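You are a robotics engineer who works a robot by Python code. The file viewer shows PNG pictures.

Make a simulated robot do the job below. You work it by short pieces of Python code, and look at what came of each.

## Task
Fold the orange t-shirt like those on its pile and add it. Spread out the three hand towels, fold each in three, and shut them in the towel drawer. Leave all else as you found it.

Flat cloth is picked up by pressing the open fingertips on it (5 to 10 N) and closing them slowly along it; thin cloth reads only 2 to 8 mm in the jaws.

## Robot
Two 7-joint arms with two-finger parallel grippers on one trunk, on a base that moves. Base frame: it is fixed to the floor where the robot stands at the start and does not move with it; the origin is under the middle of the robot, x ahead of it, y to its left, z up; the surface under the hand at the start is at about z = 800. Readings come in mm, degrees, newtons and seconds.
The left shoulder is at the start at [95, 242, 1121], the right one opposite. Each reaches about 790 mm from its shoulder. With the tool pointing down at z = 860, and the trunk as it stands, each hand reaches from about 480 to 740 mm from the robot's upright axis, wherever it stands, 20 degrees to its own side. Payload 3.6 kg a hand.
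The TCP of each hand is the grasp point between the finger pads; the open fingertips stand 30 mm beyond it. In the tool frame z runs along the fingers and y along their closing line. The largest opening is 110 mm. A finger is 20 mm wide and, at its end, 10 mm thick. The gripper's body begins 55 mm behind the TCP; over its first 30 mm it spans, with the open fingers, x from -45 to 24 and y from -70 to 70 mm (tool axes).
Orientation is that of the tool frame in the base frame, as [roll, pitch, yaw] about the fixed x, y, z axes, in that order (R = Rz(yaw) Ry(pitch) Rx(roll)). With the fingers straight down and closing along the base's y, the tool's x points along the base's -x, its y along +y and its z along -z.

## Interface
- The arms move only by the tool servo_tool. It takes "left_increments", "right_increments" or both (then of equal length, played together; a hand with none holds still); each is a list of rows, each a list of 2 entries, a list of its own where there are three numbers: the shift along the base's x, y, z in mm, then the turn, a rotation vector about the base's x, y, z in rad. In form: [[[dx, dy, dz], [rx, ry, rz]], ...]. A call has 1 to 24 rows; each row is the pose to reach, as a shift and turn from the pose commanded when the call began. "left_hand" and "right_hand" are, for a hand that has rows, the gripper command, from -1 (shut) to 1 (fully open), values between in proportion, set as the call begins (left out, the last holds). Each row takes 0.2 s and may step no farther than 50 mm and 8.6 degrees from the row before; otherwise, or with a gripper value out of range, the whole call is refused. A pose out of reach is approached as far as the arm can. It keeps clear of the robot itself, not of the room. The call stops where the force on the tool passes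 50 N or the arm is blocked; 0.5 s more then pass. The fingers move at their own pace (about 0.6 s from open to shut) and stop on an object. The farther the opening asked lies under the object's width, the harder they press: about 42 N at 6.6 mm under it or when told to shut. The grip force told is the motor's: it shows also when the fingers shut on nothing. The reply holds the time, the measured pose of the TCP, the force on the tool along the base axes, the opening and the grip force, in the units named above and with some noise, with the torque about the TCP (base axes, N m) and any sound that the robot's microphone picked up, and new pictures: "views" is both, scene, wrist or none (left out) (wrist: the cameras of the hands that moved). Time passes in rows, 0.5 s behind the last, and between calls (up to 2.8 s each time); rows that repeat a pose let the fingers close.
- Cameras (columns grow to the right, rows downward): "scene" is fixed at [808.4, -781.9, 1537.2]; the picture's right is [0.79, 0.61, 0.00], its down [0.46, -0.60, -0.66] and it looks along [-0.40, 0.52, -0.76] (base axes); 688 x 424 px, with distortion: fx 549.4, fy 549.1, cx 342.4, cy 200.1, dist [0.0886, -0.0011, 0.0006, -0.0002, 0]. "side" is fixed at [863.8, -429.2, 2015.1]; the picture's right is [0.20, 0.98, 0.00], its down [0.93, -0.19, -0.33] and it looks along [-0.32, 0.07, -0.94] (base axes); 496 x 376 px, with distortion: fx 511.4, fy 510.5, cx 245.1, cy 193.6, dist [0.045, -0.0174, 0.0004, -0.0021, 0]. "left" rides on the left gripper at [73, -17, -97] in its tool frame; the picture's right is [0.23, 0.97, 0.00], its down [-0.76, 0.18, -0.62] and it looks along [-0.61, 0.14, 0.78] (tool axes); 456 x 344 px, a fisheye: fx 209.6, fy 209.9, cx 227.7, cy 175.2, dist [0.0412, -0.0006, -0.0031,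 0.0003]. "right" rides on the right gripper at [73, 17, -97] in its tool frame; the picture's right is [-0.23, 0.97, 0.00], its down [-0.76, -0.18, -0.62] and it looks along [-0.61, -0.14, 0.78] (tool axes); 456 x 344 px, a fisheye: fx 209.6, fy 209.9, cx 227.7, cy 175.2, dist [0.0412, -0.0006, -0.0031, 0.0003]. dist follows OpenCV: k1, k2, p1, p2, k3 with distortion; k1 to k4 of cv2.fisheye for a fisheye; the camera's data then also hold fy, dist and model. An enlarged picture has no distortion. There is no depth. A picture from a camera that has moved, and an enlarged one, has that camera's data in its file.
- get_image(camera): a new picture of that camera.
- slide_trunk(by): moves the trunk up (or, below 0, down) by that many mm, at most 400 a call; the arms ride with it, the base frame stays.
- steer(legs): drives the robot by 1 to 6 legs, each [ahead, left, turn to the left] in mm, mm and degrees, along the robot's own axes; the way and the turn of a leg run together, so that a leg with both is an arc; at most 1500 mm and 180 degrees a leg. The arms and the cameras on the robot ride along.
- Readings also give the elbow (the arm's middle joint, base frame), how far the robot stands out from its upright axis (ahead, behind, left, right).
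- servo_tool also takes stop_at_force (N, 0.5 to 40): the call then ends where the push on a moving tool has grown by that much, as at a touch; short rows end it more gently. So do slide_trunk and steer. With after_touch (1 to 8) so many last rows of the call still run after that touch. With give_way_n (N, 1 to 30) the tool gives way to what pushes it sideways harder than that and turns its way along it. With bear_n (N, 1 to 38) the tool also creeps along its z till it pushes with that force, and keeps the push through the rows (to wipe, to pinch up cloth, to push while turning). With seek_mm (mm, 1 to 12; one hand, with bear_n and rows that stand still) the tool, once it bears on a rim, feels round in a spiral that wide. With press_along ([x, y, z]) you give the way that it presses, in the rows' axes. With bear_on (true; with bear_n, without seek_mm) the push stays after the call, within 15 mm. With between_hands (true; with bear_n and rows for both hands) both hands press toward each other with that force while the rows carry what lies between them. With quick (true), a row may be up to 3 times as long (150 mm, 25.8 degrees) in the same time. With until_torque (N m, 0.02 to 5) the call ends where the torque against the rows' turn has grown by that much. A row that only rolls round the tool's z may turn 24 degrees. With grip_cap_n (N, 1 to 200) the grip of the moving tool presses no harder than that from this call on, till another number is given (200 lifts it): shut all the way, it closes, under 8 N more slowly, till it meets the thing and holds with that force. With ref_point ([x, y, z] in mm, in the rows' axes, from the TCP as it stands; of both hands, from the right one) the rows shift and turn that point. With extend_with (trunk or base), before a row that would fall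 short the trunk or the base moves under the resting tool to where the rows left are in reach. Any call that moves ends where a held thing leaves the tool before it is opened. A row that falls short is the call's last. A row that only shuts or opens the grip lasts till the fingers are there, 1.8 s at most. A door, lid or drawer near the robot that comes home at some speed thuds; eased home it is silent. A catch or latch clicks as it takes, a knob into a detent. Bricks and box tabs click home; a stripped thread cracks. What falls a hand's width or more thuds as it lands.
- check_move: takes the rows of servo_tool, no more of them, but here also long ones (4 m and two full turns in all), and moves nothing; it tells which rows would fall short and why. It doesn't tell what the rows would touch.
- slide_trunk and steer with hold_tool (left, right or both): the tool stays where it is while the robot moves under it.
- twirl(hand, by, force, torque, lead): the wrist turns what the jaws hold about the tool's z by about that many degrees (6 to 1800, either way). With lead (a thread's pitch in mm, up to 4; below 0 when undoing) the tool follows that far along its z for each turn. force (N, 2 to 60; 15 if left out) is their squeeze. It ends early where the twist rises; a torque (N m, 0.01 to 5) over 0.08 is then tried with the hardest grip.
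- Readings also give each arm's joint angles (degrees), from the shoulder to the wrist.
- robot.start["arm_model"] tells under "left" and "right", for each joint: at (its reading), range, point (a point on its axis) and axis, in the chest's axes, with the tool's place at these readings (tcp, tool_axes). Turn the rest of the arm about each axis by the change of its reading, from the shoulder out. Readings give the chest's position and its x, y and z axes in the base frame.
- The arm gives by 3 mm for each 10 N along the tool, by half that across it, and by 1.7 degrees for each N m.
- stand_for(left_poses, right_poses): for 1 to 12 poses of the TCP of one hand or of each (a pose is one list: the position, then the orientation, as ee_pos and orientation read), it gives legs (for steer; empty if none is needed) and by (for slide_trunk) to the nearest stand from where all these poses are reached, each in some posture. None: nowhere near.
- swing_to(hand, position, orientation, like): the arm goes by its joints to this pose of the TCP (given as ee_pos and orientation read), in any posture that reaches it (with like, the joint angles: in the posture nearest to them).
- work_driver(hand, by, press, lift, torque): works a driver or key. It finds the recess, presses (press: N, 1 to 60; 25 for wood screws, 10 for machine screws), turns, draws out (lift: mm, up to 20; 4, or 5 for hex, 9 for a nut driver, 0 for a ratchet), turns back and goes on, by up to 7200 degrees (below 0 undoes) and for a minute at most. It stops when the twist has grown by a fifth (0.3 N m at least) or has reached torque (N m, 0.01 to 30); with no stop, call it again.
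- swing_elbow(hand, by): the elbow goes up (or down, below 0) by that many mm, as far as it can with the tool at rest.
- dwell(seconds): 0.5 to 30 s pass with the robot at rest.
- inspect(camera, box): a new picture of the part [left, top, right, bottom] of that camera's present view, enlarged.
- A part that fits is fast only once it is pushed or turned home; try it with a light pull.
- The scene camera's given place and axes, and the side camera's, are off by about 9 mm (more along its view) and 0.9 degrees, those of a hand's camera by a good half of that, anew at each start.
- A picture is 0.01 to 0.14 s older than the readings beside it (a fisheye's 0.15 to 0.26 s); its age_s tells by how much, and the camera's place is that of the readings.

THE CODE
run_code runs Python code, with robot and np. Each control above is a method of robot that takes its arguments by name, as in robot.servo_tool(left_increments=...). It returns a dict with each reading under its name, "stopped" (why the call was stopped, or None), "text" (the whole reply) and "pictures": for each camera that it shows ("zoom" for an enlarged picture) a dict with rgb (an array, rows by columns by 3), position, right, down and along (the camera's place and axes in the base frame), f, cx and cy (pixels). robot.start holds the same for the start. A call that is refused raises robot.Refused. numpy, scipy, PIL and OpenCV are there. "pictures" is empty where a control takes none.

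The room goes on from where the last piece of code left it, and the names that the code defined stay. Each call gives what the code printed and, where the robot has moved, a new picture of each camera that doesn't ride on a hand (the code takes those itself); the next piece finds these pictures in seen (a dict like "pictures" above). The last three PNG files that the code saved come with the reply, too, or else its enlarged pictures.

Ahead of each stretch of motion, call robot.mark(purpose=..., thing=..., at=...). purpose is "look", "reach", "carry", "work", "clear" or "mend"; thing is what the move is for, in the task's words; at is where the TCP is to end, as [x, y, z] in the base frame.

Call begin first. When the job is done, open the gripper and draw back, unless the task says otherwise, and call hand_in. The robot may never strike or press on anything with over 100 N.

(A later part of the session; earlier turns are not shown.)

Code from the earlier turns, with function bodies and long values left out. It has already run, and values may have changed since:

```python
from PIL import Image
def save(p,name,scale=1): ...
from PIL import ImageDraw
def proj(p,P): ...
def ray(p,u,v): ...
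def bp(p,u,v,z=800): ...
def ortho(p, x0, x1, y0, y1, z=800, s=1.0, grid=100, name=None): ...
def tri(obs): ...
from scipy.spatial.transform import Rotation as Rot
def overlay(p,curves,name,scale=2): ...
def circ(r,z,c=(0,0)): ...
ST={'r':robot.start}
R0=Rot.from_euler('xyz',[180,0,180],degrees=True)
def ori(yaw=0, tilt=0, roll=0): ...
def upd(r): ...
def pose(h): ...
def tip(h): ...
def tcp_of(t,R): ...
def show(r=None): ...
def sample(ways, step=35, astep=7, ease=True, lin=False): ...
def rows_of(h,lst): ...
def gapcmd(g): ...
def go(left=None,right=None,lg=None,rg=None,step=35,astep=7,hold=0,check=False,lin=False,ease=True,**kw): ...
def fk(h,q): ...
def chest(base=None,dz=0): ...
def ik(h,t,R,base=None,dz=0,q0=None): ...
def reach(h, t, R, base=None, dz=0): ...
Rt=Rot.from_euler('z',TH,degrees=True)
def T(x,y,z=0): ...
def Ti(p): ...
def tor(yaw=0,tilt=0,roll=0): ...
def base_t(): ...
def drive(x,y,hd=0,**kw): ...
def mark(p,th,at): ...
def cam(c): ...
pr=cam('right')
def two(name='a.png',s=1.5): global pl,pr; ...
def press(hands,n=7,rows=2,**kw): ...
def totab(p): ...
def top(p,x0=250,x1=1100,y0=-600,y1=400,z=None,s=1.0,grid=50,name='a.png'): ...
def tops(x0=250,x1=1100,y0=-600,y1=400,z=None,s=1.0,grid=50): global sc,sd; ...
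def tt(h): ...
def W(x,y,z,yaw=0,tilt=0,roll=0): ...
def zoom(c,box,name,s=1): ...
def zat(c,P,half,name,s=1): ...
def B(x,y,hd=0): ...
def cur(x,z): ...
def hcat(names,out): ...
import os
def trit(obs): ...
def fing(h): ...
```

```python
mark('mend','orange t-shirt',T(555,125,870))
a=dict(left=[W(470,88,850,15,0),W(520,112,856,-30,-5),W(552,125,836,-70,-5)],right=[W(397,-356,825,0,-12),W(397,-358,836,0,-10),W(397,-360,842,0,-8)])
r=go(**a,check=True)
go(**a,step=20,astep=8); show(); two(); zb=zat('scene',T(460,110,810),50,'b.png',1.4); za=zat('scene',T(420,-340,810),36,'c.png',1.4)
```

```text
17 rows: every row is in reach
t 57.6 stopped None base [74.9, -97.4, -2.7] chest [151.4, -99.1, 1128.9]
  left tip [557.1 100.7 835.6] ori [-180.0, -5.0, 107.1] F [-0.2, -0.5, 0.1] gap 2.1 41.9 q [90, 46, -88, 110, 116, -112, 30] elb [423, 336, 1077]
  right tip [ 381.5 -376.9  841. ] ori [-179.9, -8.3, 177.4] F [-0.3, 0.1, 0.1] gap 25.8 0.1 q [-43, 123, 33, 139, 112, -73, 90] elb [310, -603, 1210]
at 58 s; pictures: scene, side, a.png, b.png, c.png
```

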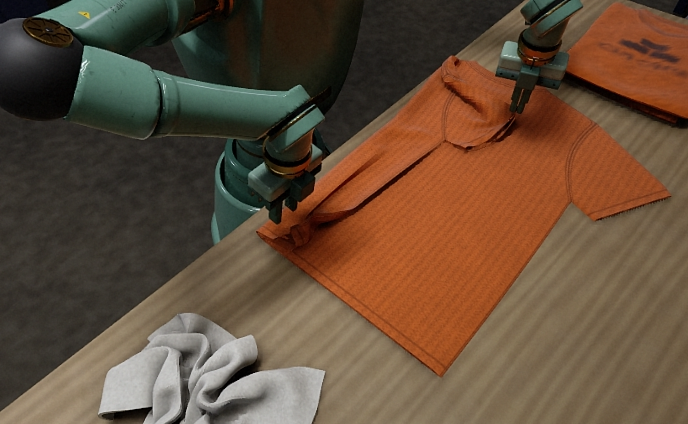

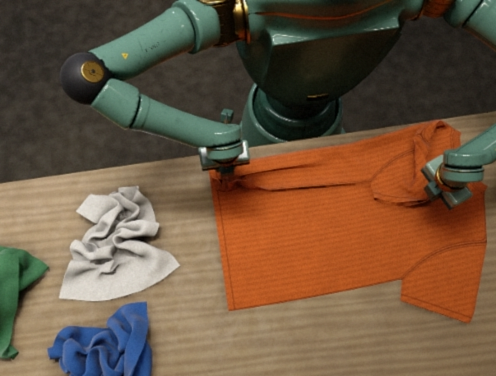

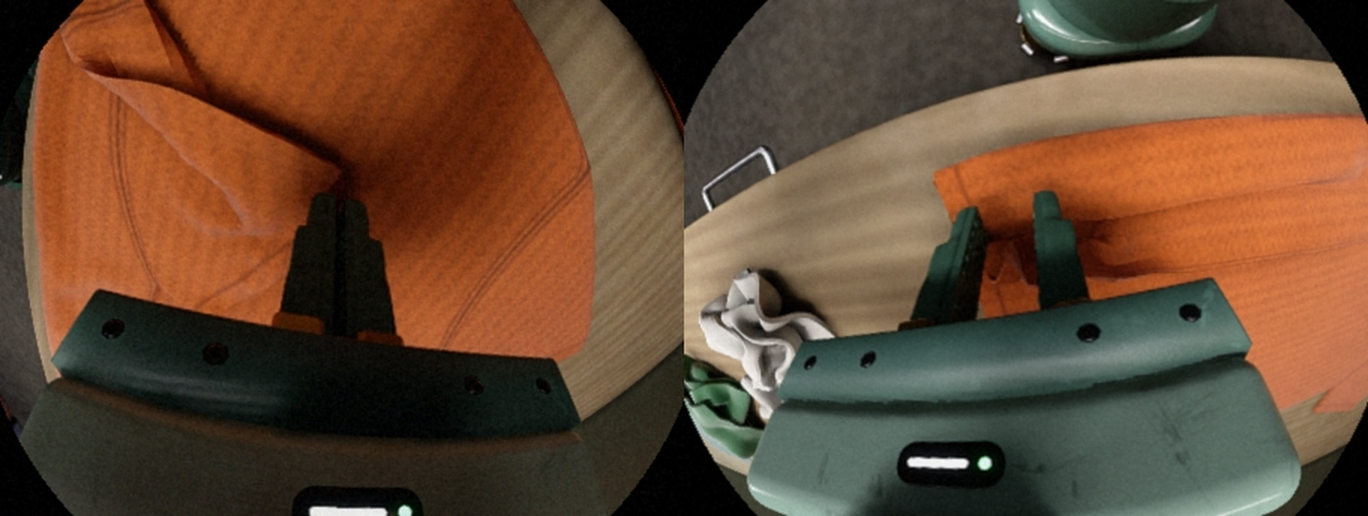

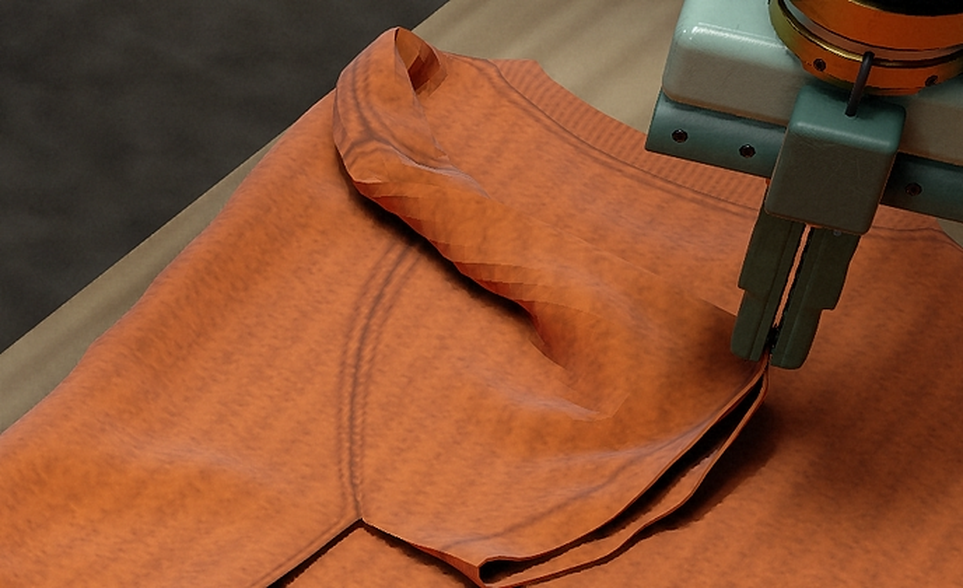

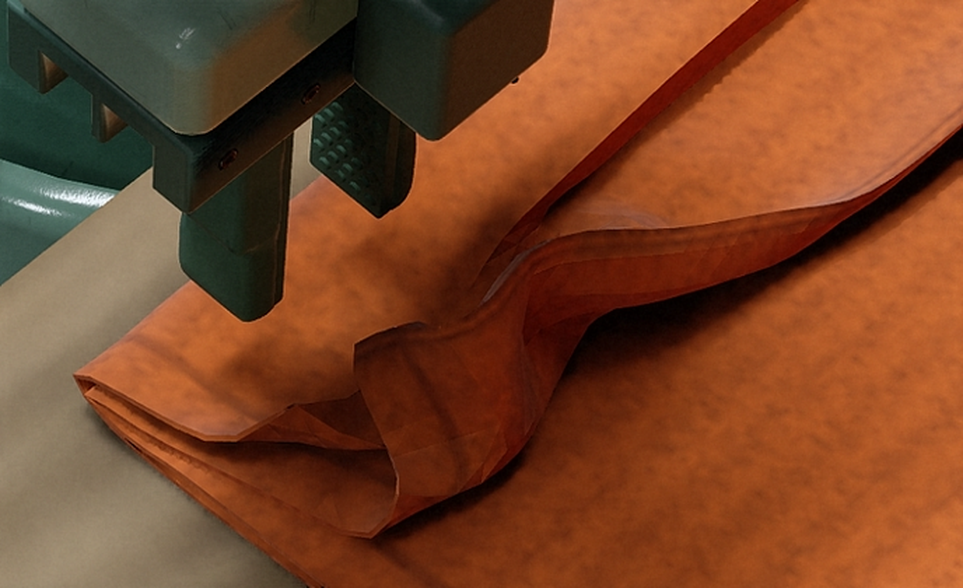

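```python
print(trit([(za,356/1.4,343/1.4),(pr,(991-684)/1.5,238/1.5)]))
a=dict(left=[W(570,135,835,-72,-5),W(583,140,826,-75,-5)],right=[W(405,-360,846,45,-4),W(416,-360,840,88,0)])
r=go(**a,check=True)
go(**a,step=20,astep=8,rg=40); show(); two(); zb=zat('scene',T(460,110,810),50,'b.png',1.4); za=zat('scene',T(420,-340,810),36,'c.png',1.4)
```

```text
(array([ 413.9, -378.3,  826.9]), [5.9, 5.9])
14 rows: every row is in reach
t 60.9 stopped None base [74.9, -97.4, -2.7] chest [151.8, -99.0, 1127.6]
  left tip [588.6 115.4 825.7] ori [179.8, -5.0, 102.8] F [-0.4, -0.7, -0.1] gap 2.1 41.7 q [88, 45, -86, 103, 114, -111, 19] elb [425, 332, 1068]
  right tip [ 399.9 -377.3  839.8] ori [179.9, 0.1, -94.5] F [-0.5, 0.0, 0.3] gap 39.8 0.1 q [-50, 116, 42, 142, 102, -79, 9] elb [293, -619, 1179]
at 61 s; pictures: scene, side, a.png, b.png, c.png
```

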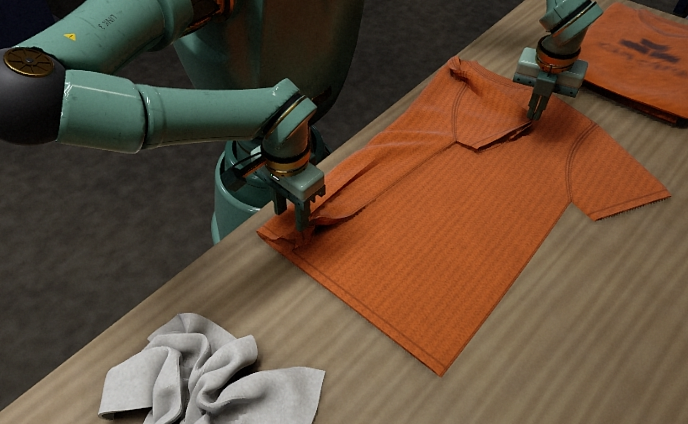

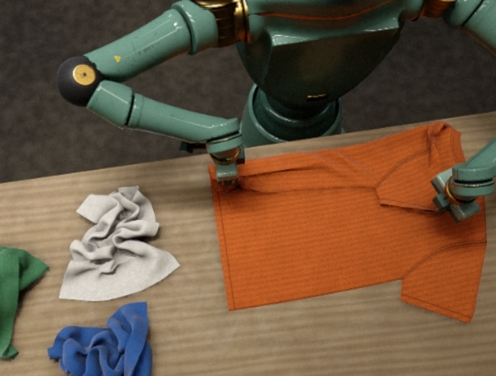

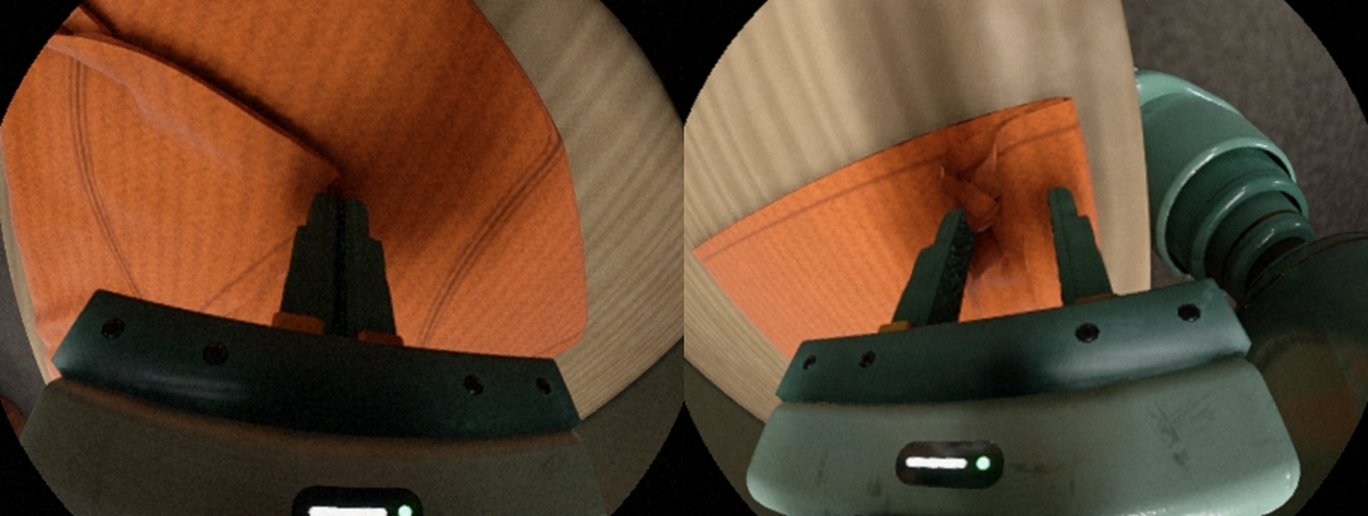

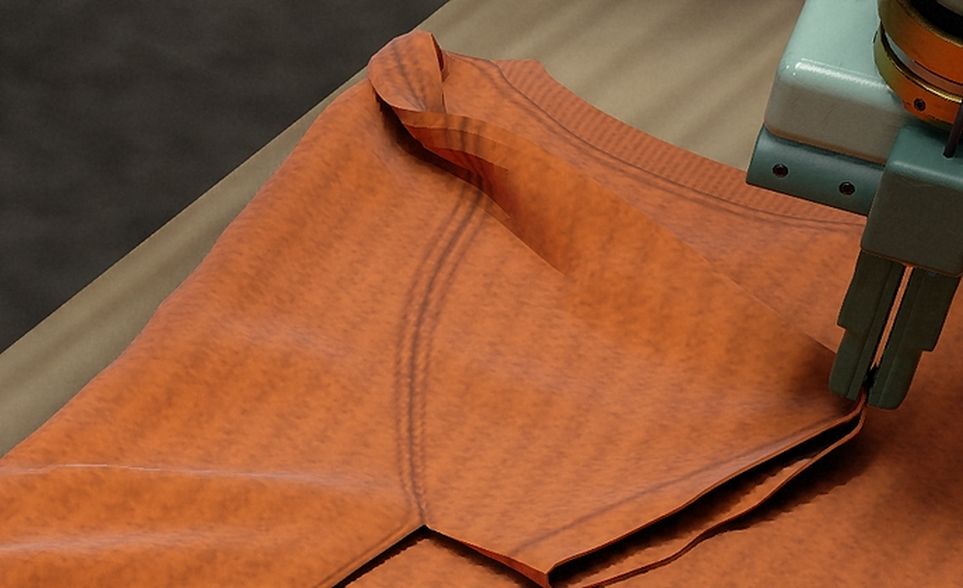

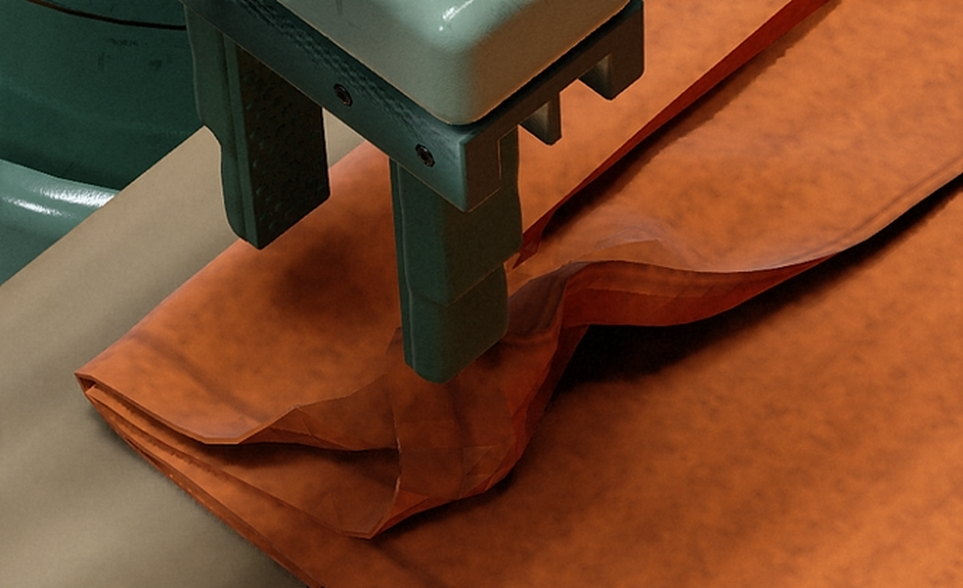

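```python
zr=robot.inspect(camera='right',box=[140,50,290,200])['pictures']['zoom']; overlay(zr,fing('right'),'c.png',1.5)
print(Ti(bp(pr,(1001-684)/1.5,203/1.5,827)))
go(left=[W(580,148,818,-75,-8)],right=[W(426,-361,816,88,0)],step=10)
go(left=[W(581,149,818,-75,-8),W(592,152,850,-75,-5)],right=[W(426,-361,816,88,0)]*2,step=9,lg=36,rg=0,hold=1); show()
two(); zb=zat('scene',T(460,110,810),50,'b.png',1.4); za=zat('scene',T(420,-340,810),36,'c.png',1.4)
```

```text
[ 427.33750675 -363.91685041  827.        ]
t 63.5 stopped None base [74.9, -97.4, -2.7] chest [152.3, -98.8, 1126.5]
  left tip [598.4 125.8 849.6] ori [179.8, -5.3, 102.4] F [0.3, -0.5, -0.3] gap 36.1 0.1 q [91, 46, -85, 102, 118, -114, 18] elb [425, 335, 1081]
  right tip [ 410.  -378.3  815.4] ori [179.9, 0.0, -94.5] F [0.1, -0.4, 0.6] gap 2.1 41.3 q [-51, 120, 38, 139, 97, -72, 8] elb [311, -610, 1180]
at 64 s; pictures: scene, side, a.png, b.png, c.png
```

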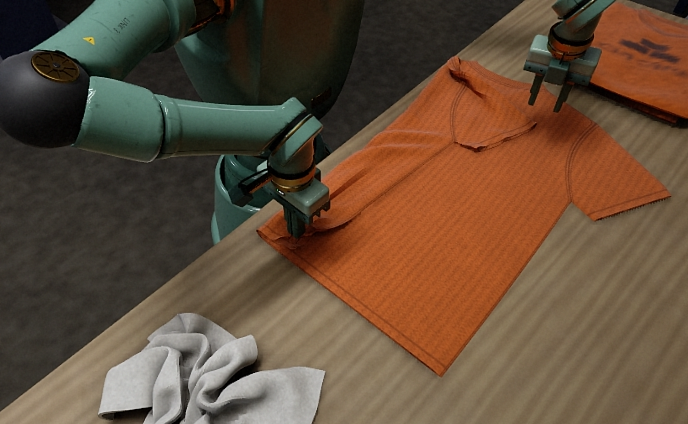

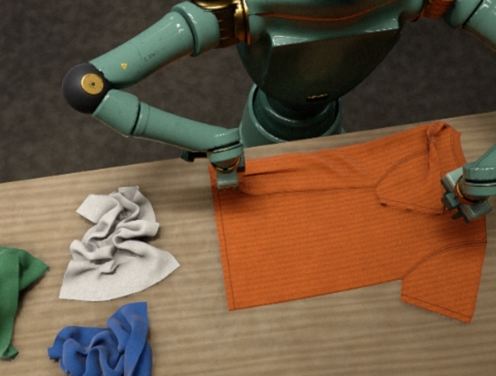

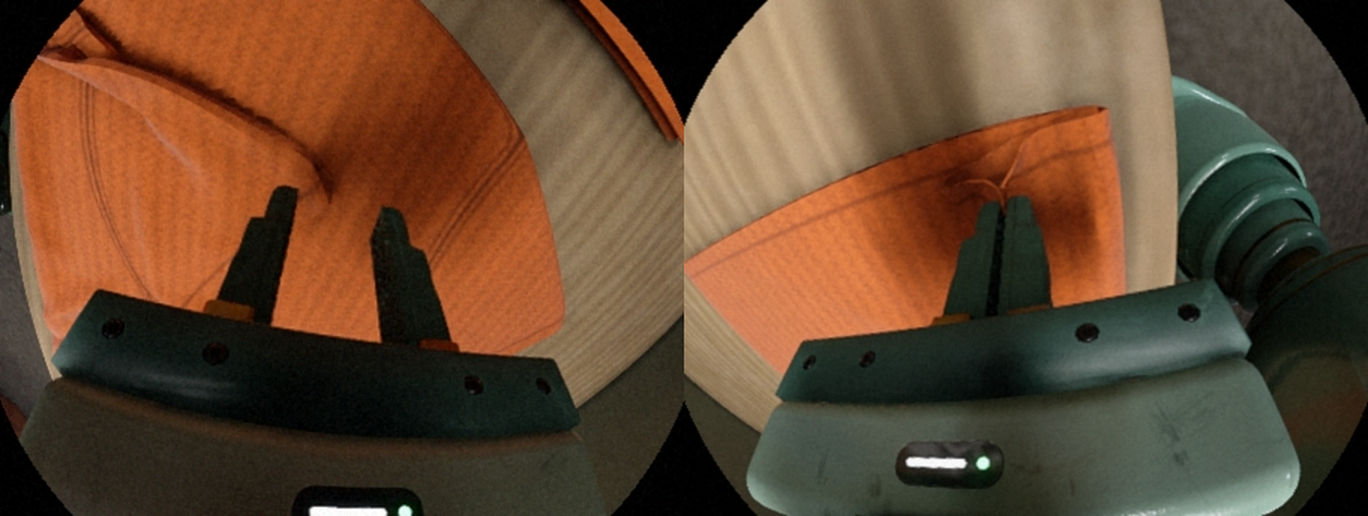

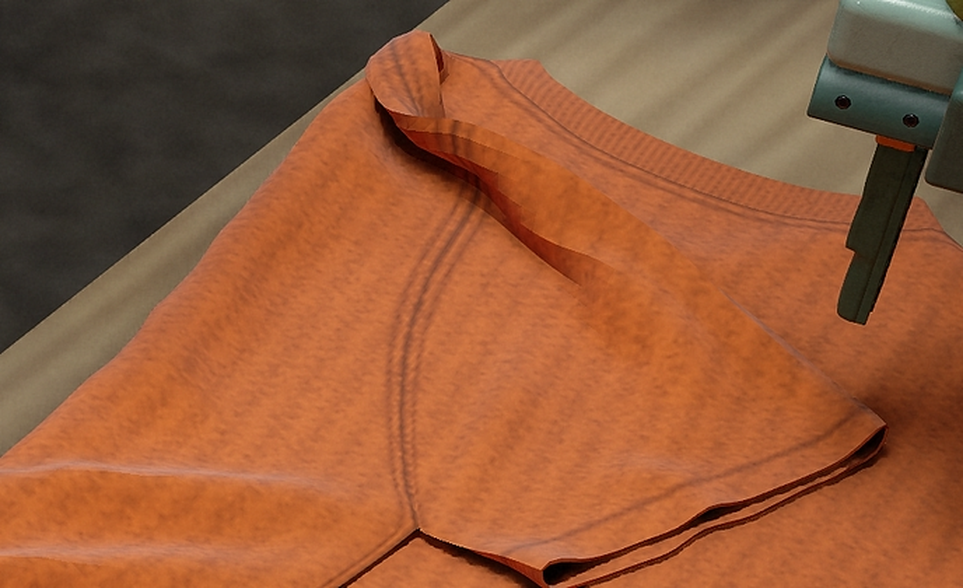

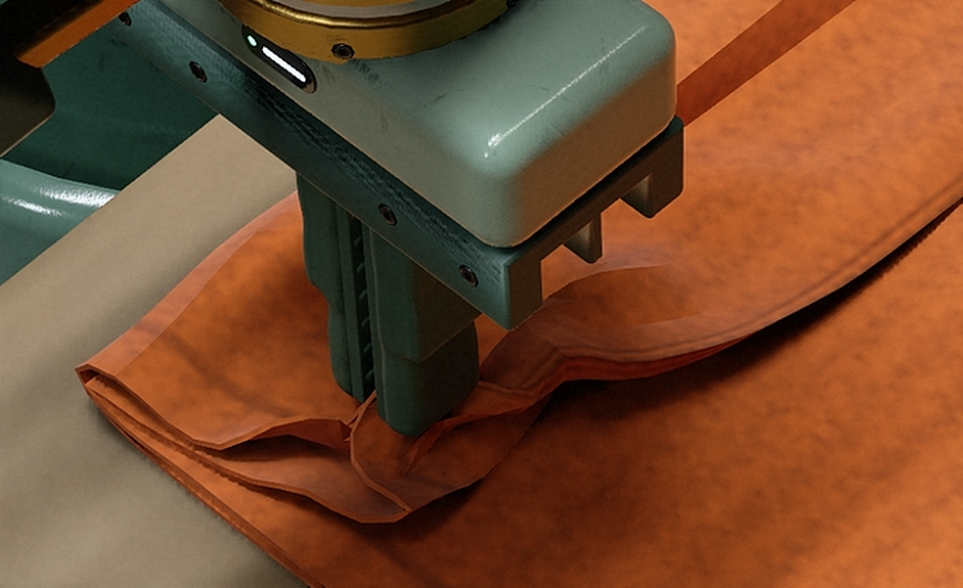

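```python
mark('mend','orange t-shirt',T(470,-387,846))
go(left=[W(520,150,850,-80,0),W(415,148,840,-95,0)],right=[W(446,-372,826,88,0),W(470,-387,816,88,0)],step=25)
go(right=[W(471,-388,816,88,0),W(482,-390,850,88,0)],step=10,rg=30); show()
tops(x1=900); two()
```

```text
t 67.4 stopped None base [74.9, -97.4, -2.7] chest [152.0, -99.1, 1127.0]
  left tip [421.1 130.3 839.8] ori [-179.8, 0.1, 82.4] F [0.0, -0.2, 0.1] gap 36.1 0.1 q [83, 66, -85, 143, 110, -107, 16] elb [340, 408, 1075]
  right tip [ 465.1 -410.9  849.6] ori [-179.9, -0.1, -94.4] F [-0.2, -0.4, 0.3] gap 30.1 0.1 q [-45, 119, 40, 128, 111, -76, -7] elb [299, -613, 1195]
at 67 s; pictures: scene, side, b.png, c.png, a.png
```

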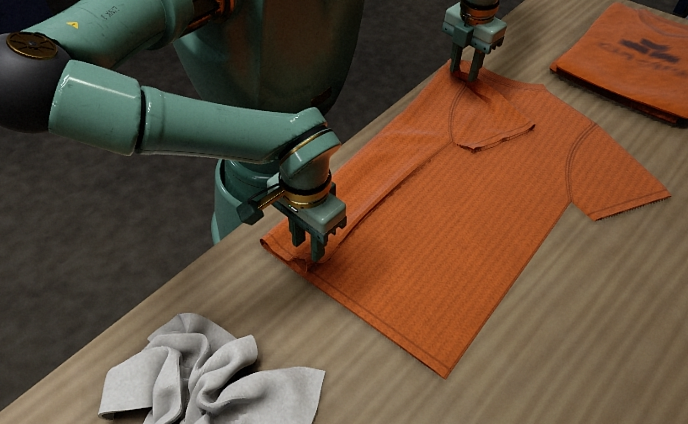

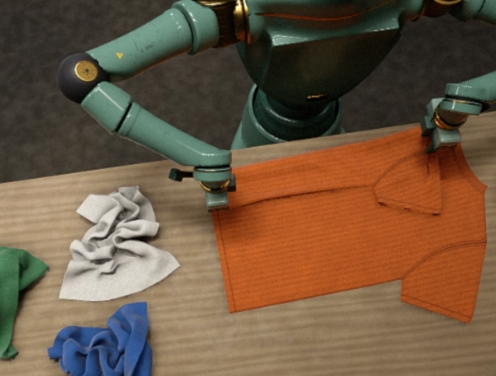

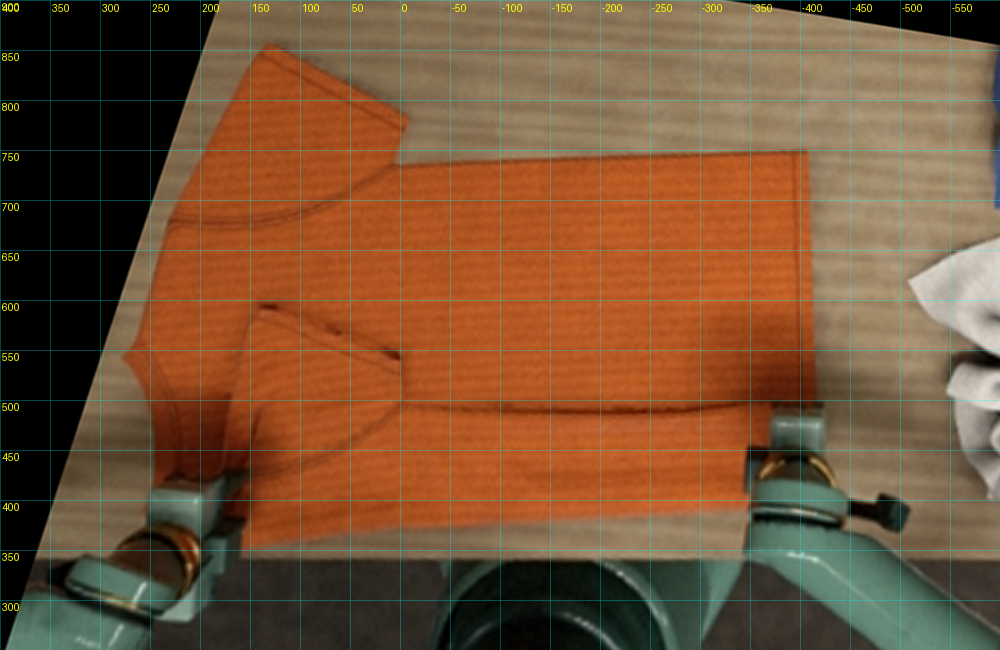

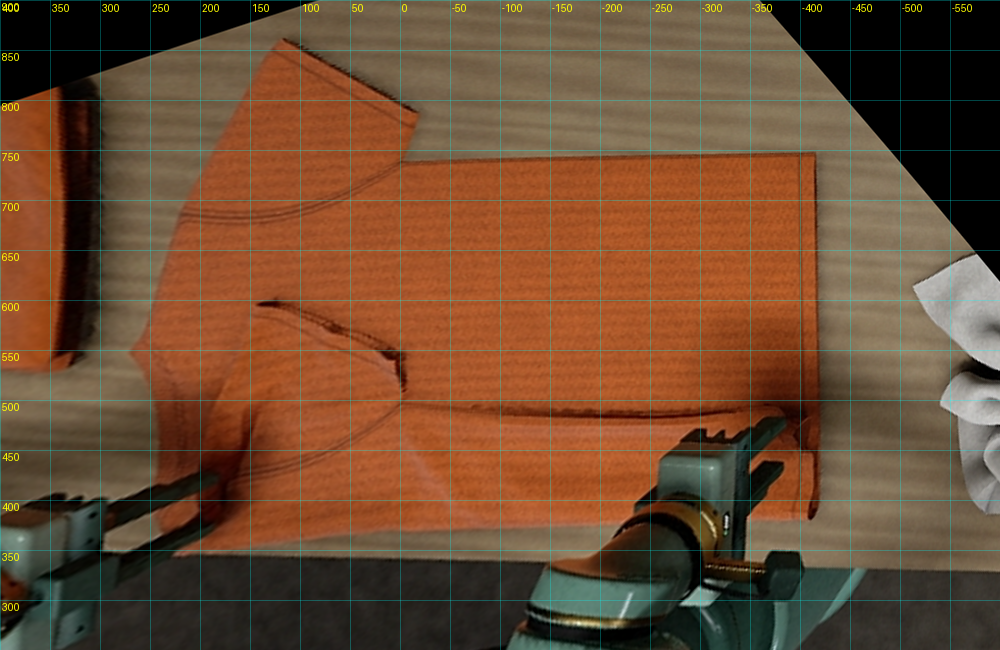

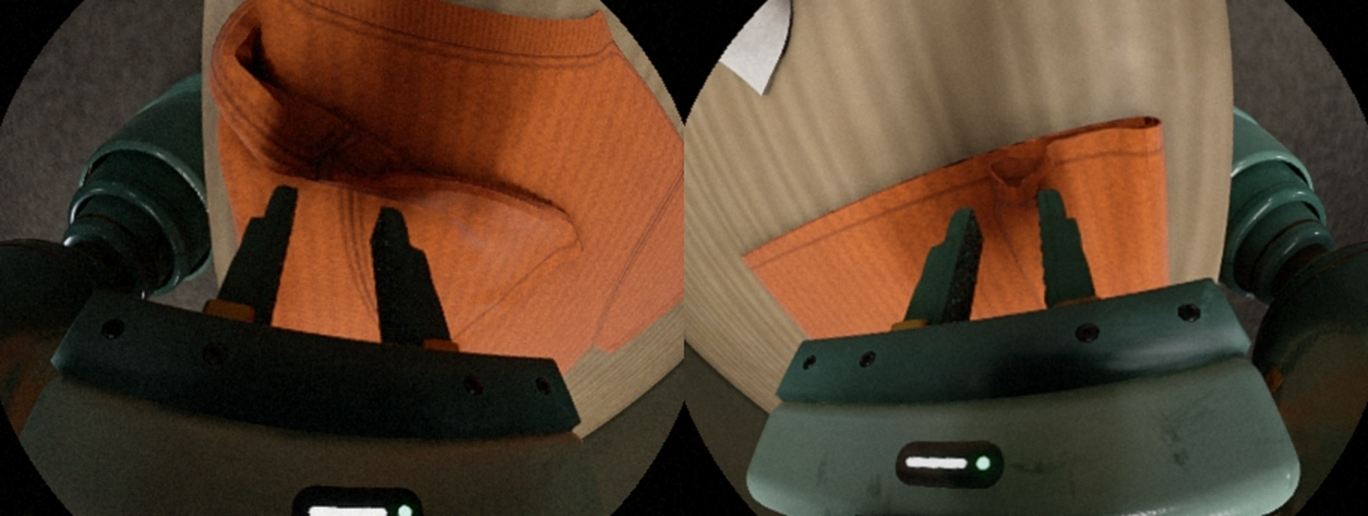

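```python
zl=robot.inspect(camera='left',box=[120,0,330,170])['pictures']['zoom']
g=dict(zl); g['rgb']=np.clip((zl['rgb']/255.)**0.6*255,0,255).astype(np.uint8); save(g,'a.png',1.6)
top(g,320,520,80,290,z=822,s=3.5,grid=20,name='b.png')
zr=robot.inspect(camera='right',box=[170,50,330,170])['pictures']['zoom']; save(zr,'c.png',1.5)
```

```text
at 67 s; pictures: a.png, b.png, c.png
```

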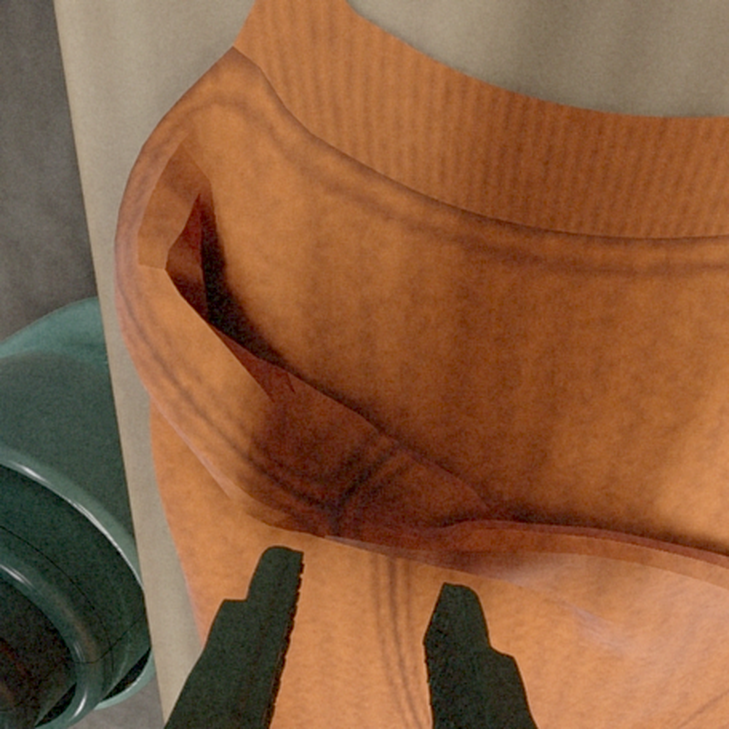

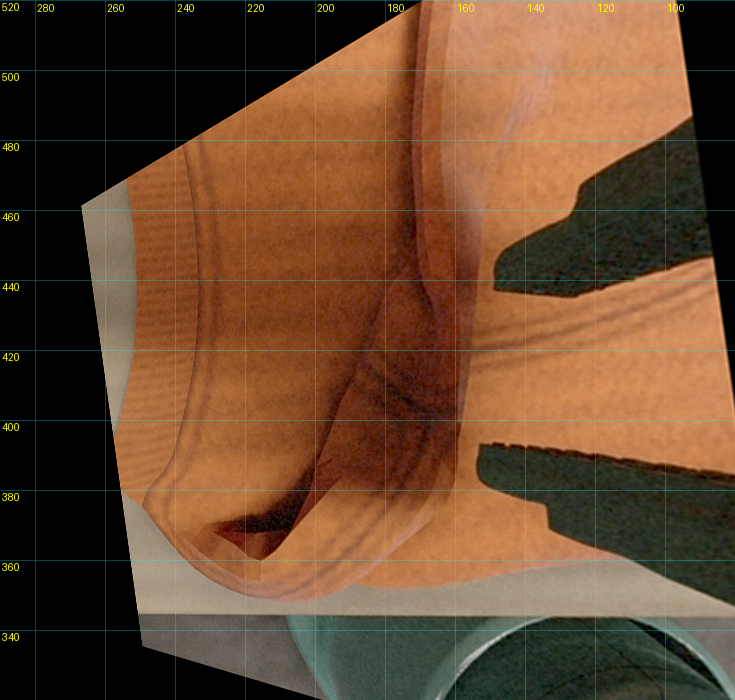

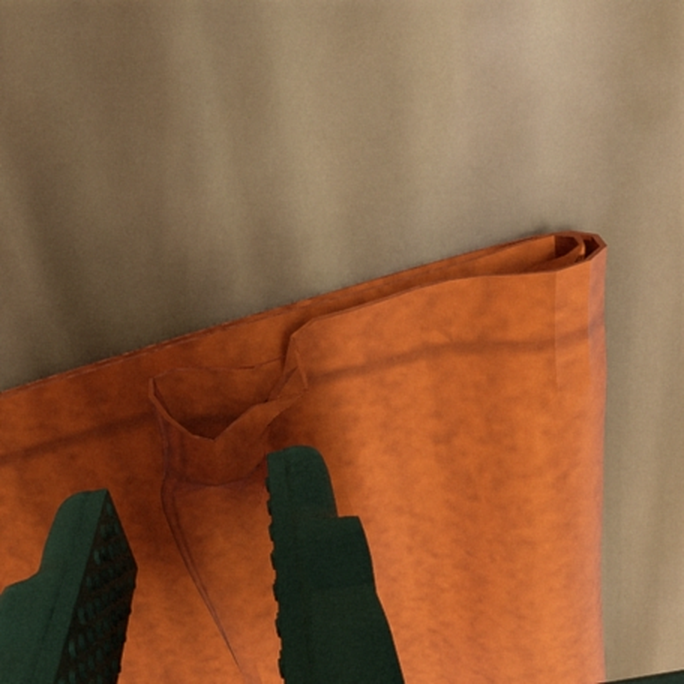

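```python
mark('mend','orange t-shirt',T(412,240,850))
go(left=[W(405,141,819,-95,0),W(405,165,817,-95,0),W(410,205,816,-95,0),W(414,232,816,-95,0),W(420,248,845,-95,0)],step=14,lg=16); show()
two(); zb=zat('scene',T(460,110,810),50,'b.png',1.4)
```

```text
t 70.0 stopped None base [74.9, -97.4, -2.7] chest [151.9, -99.1, 1127.1]
  left tip [429.8 229.8 845.5] ori [180.0, 0.1, 82.7] F [-0.3, -0.3, -0.3] gap 16.1 0.1 q [78, 86, -79, 138, 110, -99, -12] elb [244, 448, 1109]
  right tip [ 465.1 -410.9  849.5] ori [-179.9, -0.1, -94.4] F [-0.4, -0.5, 0.4] gap 30.1 0.1 q [-45, 119, 40, 128, 111, -76, -7] elb [299, -613, 1195]
at 70 s; pictures: scene, side, a.png, b.png
```

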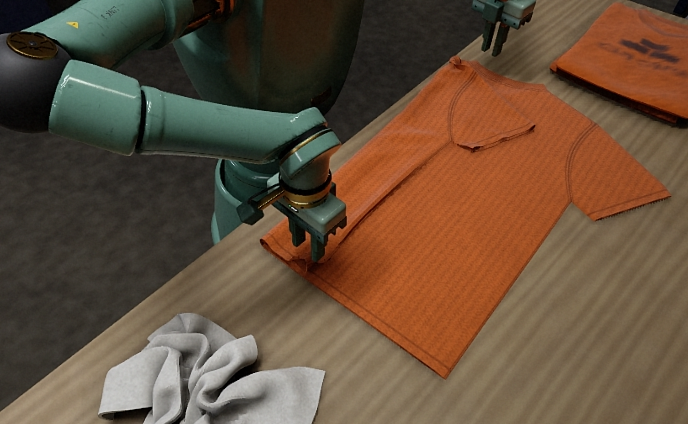

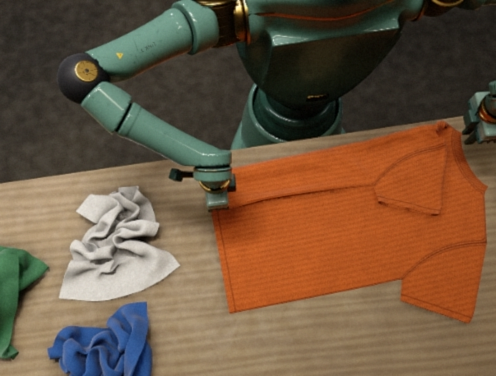

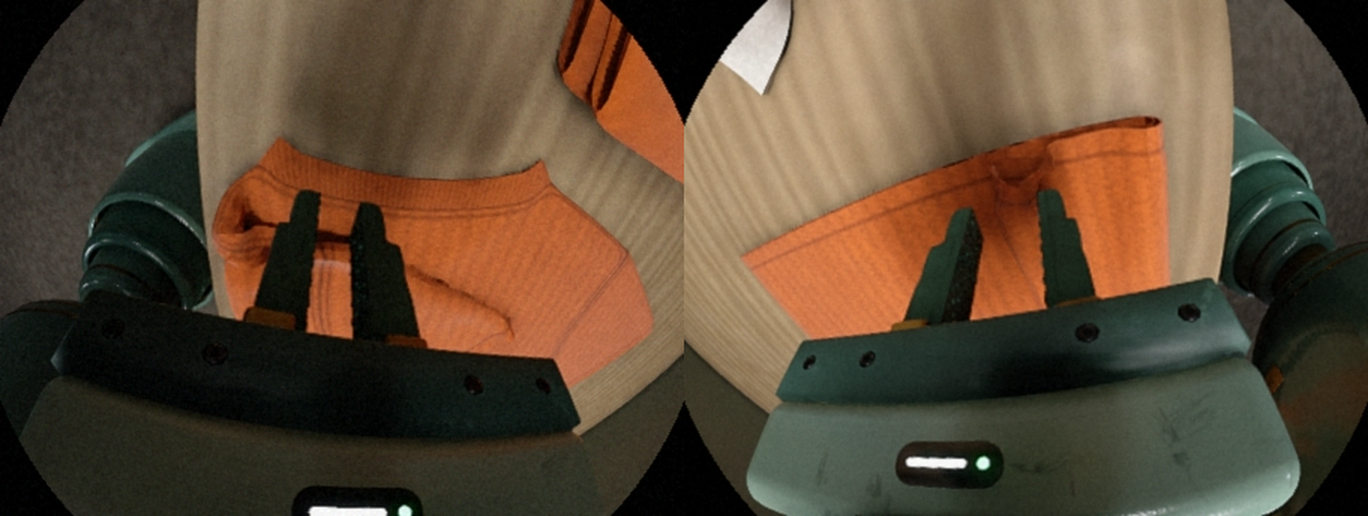

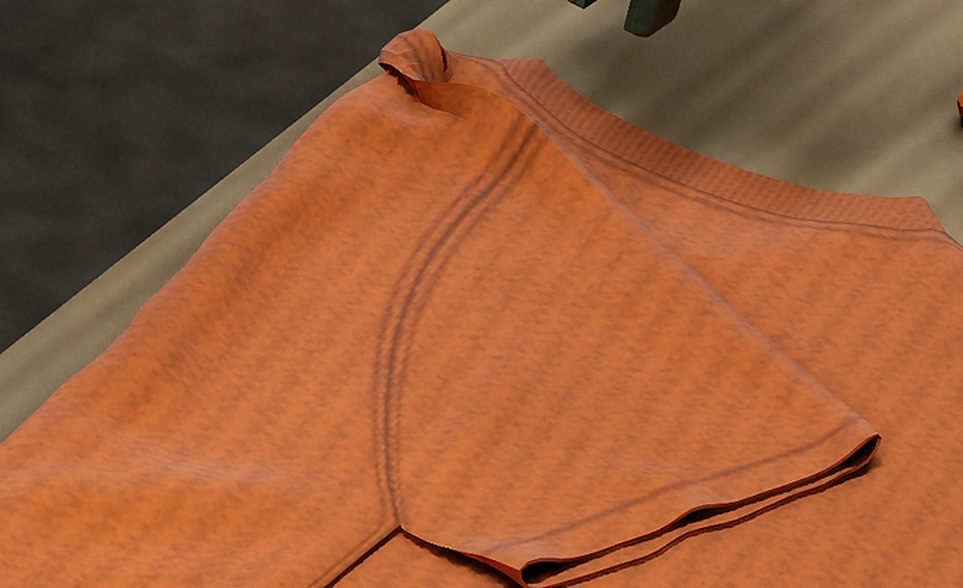

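```python
def WL(x,y,z,yaw=0,lx=0,ly=0):
    # lx>0: fingers lean toward table +x ; ly>0: toward table +y
    return (T(x,y,z),Rt*Rot.from_euler('y',-lx,degrees=True)*Rot.from_euler('x',ly,degrees=True)*Rot.from_euler('z',yaw,degrees=True)*R0)
bb=B(110,-150,-10)
print(reach('left',*WL(817,96,800,-118),base=bb),reach('right',*WL(724,-392,803,90),base=bb))
print(ik('left',*WL(817,96,800,-118),base=bb),ik('right',*WL(724,-392,803,90),base=bb,q0=[100,30,-100,60,110,-90,0]))
mark('reach','orange t-shirt',T(724,-392,935))
a=dict(left=[WL(480,225,885,-100),WL(600,190,900,-105)],right=[WL(500,-385,890,88),WL(540,-365,915,90)])
r=go(**a,check=True)
if 'every row' in r['text']:
    go(**a,lg=36,rg=36); drive(110,-150,-10); show()
```

```text
579 570
(0.0, array([  86.,   32.,  -76.,   43.,  108., -102.,  -67.])) (0.0, array([ 93.,  13., -94.,  49., 116., -96., -34.]))
7 rows: every row is in reach
drive -> [ 115.4 -145.3  -10.2] None
t 73.3 stopped None base [109.1, -150.1, -12.7] chest [179.7, -168.7, 1127.1]
  left tip [674.3  12.1 899.8] ori [179.8, 0.1, 62.6] F [-0.4, -0.3, -0.3] gap 36.1 0.1 q [90, 53, -74, 102, 125, -120, -17] elb [503, 246, 1088]
  right tip [ 496.5 -516.9  914.9] ori [179.9, 0.1, -102.5] F [-0.5, -0.4, 0.4] gap 36.1 0.2 q [-41, 129, 46, 116, 128, -81, -14] elb [273, -672, 1234]
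at 73 s; pictures: scene, side
```

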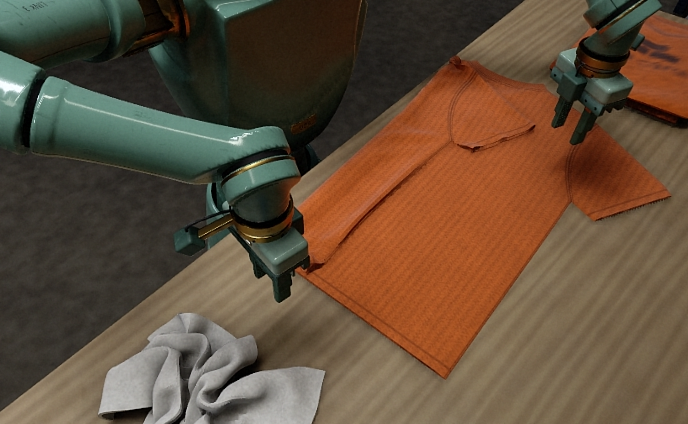

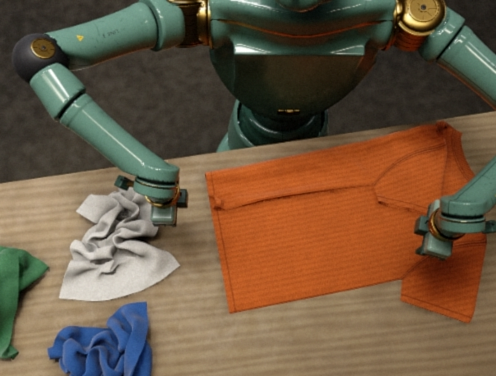

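```python
def simswing(h,q1,n=11):
    q0=np.array(ST['r'][h+'_joint angles']); C,A=chest()
    for s in np.linspace(0,1,n):
        P,Q,pts=fk(h,q0+s*(np.array(q1)-q0)); Z=A@Q[:,2]
        print(round(s,1),Ti(C+A@P+30*Z).round(),'dir',Ti(Z).round(2),'elbow',Ti(C+A@pts[3]).round())
tg=WL(690,-400,900,90)
e,q=ik('right',*tg,q0=[105,30,-100,70,120,-100,-30]); print(e,q); simswing('right',q)
```

```text
0.0 [ 107.   22.  -99.   69.  129. -102.  -22.]
0.0 [ 518. -495.  916.] dir [ 0.  0. -1.] elbow [ 301. -661. 1233.]
0.1 [ 510. -600.  938.] dir [ 0.06 -0.02 -1.  ] elbow [ 233. -687. 1233.]
0.2 [ 484. -671.  935.] dir [ 0.11  0.03 -0.99] elbow [ 176. -704. 1205.]
0.3 [ 462. -702.  905.] dir [ 0.15  0.13 -0.98] elbow [ 142. -713. 1156.]
0.4 [ 463. -693.  861.] dir [ 0.18  0.27 -0.95] elbow [ 138. -713. 1099.]
0.5 [ 490. -650.  822.] dir [ 0.17  0.41 -0.9 ] elbow [ 166. -706. 1047.]
0.6 [ 533. -585.  801.] dir [ 0.12  0.51 -0.85] elbow [ 218. -690. 1014.]
0.7 [ 579. -513.  802.] dir [ 0.03  0.54 -0.84] elbow [ 285. -666. 1007.]
0.8 [ 620. -450.  821.] dir [-0.04  0.46 -0.89] elbow [ 352. -633. 1030.]
0.9 [ 656. -409.  854.] dir [-0.07  0.28 -0.96] elbow [ 408. -592. 1079.]
1.0 [ 691. -395.  904.] dir [ 0.    0.01 -1.  ] elbow [ 441. -544. 1145.]
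at 73 s; pictures: none, as the robot has not moved
```

```python
a=dict(left=[WL(770,80,870,-117),WL(816,95,825,-118)],right=[WL(535,-480,945,85),WL(550,-465,965,88)])
r=go(**a,check=True)
def swing(h,w,like):
    t,R=w
    r=upd(robot.swing_to(hand=h,position=tcp_of(t,R).round(1).tolist(),orientation=R.as_euler('xyz',degrees=True).round(2).tolist(),like=[float(v) for v in like])); return r
if 'every row' in r['text']:
    go(**a)
    tg=WL(660,-410,955,90); e,q=ik('right',*tg,q0=[105,30,-100,70,120,-100,-30]); print(e,q)
    try: r=swing('right',tg,q); show()
    except Exception as ex: print('refused',ex)
```

```text
7 rows: every row is in reach
0.0 [ 115.   28. -101.   79.  135. -106.  -17.]
t 80.0 stopped None base [109.0, -149.8, -12.7] chest [179.7, -167.9, 1127.7]
  left tip [818.8  61.  824.7] ori [180.0, 0.0, 59.7] F [-0.1, -0.3, -0.5] gap 36.1 0.0 q [84, 33, -66, 47, 105, -110, -61] elb [543, 151, 1053]
  right tip [ 641.9 -438.2  954.5] ori [179.9, 0.2, -92.4] F [-0.6, -0.4, -0.1] gap 36.1 0.0 q [114, 28, -100, 79, 135, -107, -16] elb [394, -590, 1178]
at 80 s; pictures: scene, side
```

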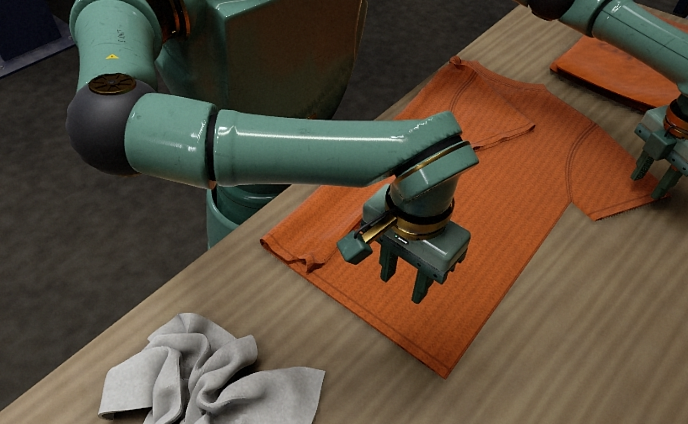

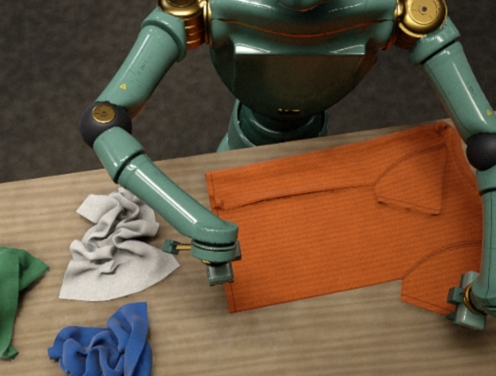

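```python
go(right=[WL(712,-396,870,90),WL(723,-392,826,90)]); show()
def handtop(h,z,half=70,s=4,name='t.png',ctr=None,gam=0.8):
    p=cam(h); c=tt(h) if ctr is None else ctr
    uv=proj(p,T(c[0],c[1],z)); u,v=np.clip(uv[0],90,366),np.clip(uv[1],90,254)
    q=robot.inspect(camera=h,box=[int(u-90),int(v-90),int(u+90),int(v+90)])['pictures']['zoom']
    q=dict(q); q['rgb']=np.clip((q['rgb']/255.)**gam*255,0,255).astype(np.uint8)
    x0,y0=int(c[0]-half),int(c[1]-half); x1,y1=x0+2*half,y0+2*half
    top(q,x0,x1,y0,y1,z=z,s=s,grid=20,name=name)
    I=Image.open(name); d=ImageDraw.Draw(I)
    for f in fing(h):
        d.line([((y1-Ti(P)[1])*s,(x1-Ti(P)[0])*s) for P in f],fill='white')
    I.save(name); return q
def hands(z=803,half=70,s=4,name='a.png',hs=('left','right')):
    for h in hs: handtop(h,z,half,s,name='t_'+h+'.png')
    hcat(['t_'+h+'.png' for h in hs],name)
    for h in hs: os.remove('t_'+h+'.png')
hands(802)
```

```text
t 81.7 stopped None base [109.0, -149.8, -12.7] chest [179.7, -167.8, 1127.7]
  left tip [818.9  61.1 825. ] ori [180.0, 0.0, 59.7] F [-0.3, -0.3, 0.2] gap 36.1 0.0 q [84, 33, -66, 47, 105, -110, -61] elb [543, 151, 1053]
  right tip [ 705.4 -421.4  825.8] ori [179.9, -0.1, -92.7] F [-0.1, -0.2, 0.6] gap 36.1 0.0 q [97, 14, -97, 52, 120, -97, -32] elb [437, -519, 1093]
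at 82 s; pictures: scene, side, a.png
```

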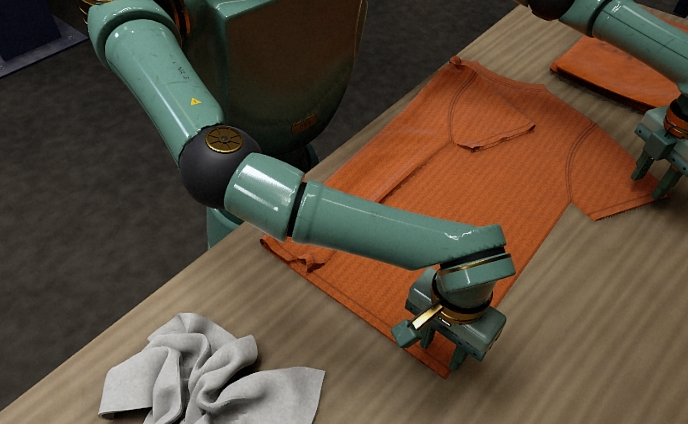

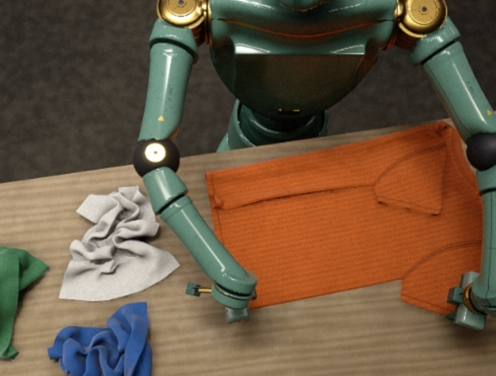

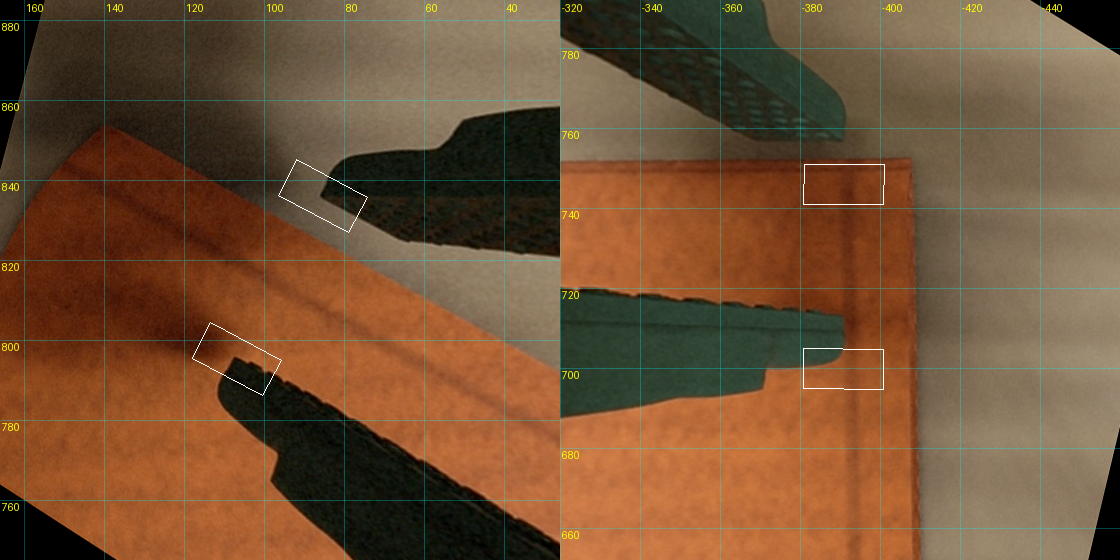

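```python
ZQ={}
for h in ('left','right'):
    q=dict(robot.inspect(camera=h,box=[165,90,285,210])['pictures']['zoom']); q['rgb']=np.clip((q['rgb']/255.)**0.6*255,0,255).astype(np.uint8); ZQ[h]=q
    overlay(q,fing(h),'a.png' if h=='left' else 'b.png',2)
    print(h,[np.round((proj(q,np.array(f[:4]))+.5)*2).tolist() for f in fing(h)])
```

```text
left [[[277.0, 503.0], [308.0, 325.0], [200.0, 302.0], [177.0, 483.0]], [[620.0, 569.0], [679.0, 404.0], [778.0, 424.0], [711.0, 587.0]]]
right [[[335.0, 553.0], [276.0, 387.0], [178.0, 408.0], [244.0, 571.0]], [[676.0, 487.0], [644.0, 309.0], [752.0, 286.0], [774.0, 467.0]]]
at 82 s; pictures: a.png, b.png
```

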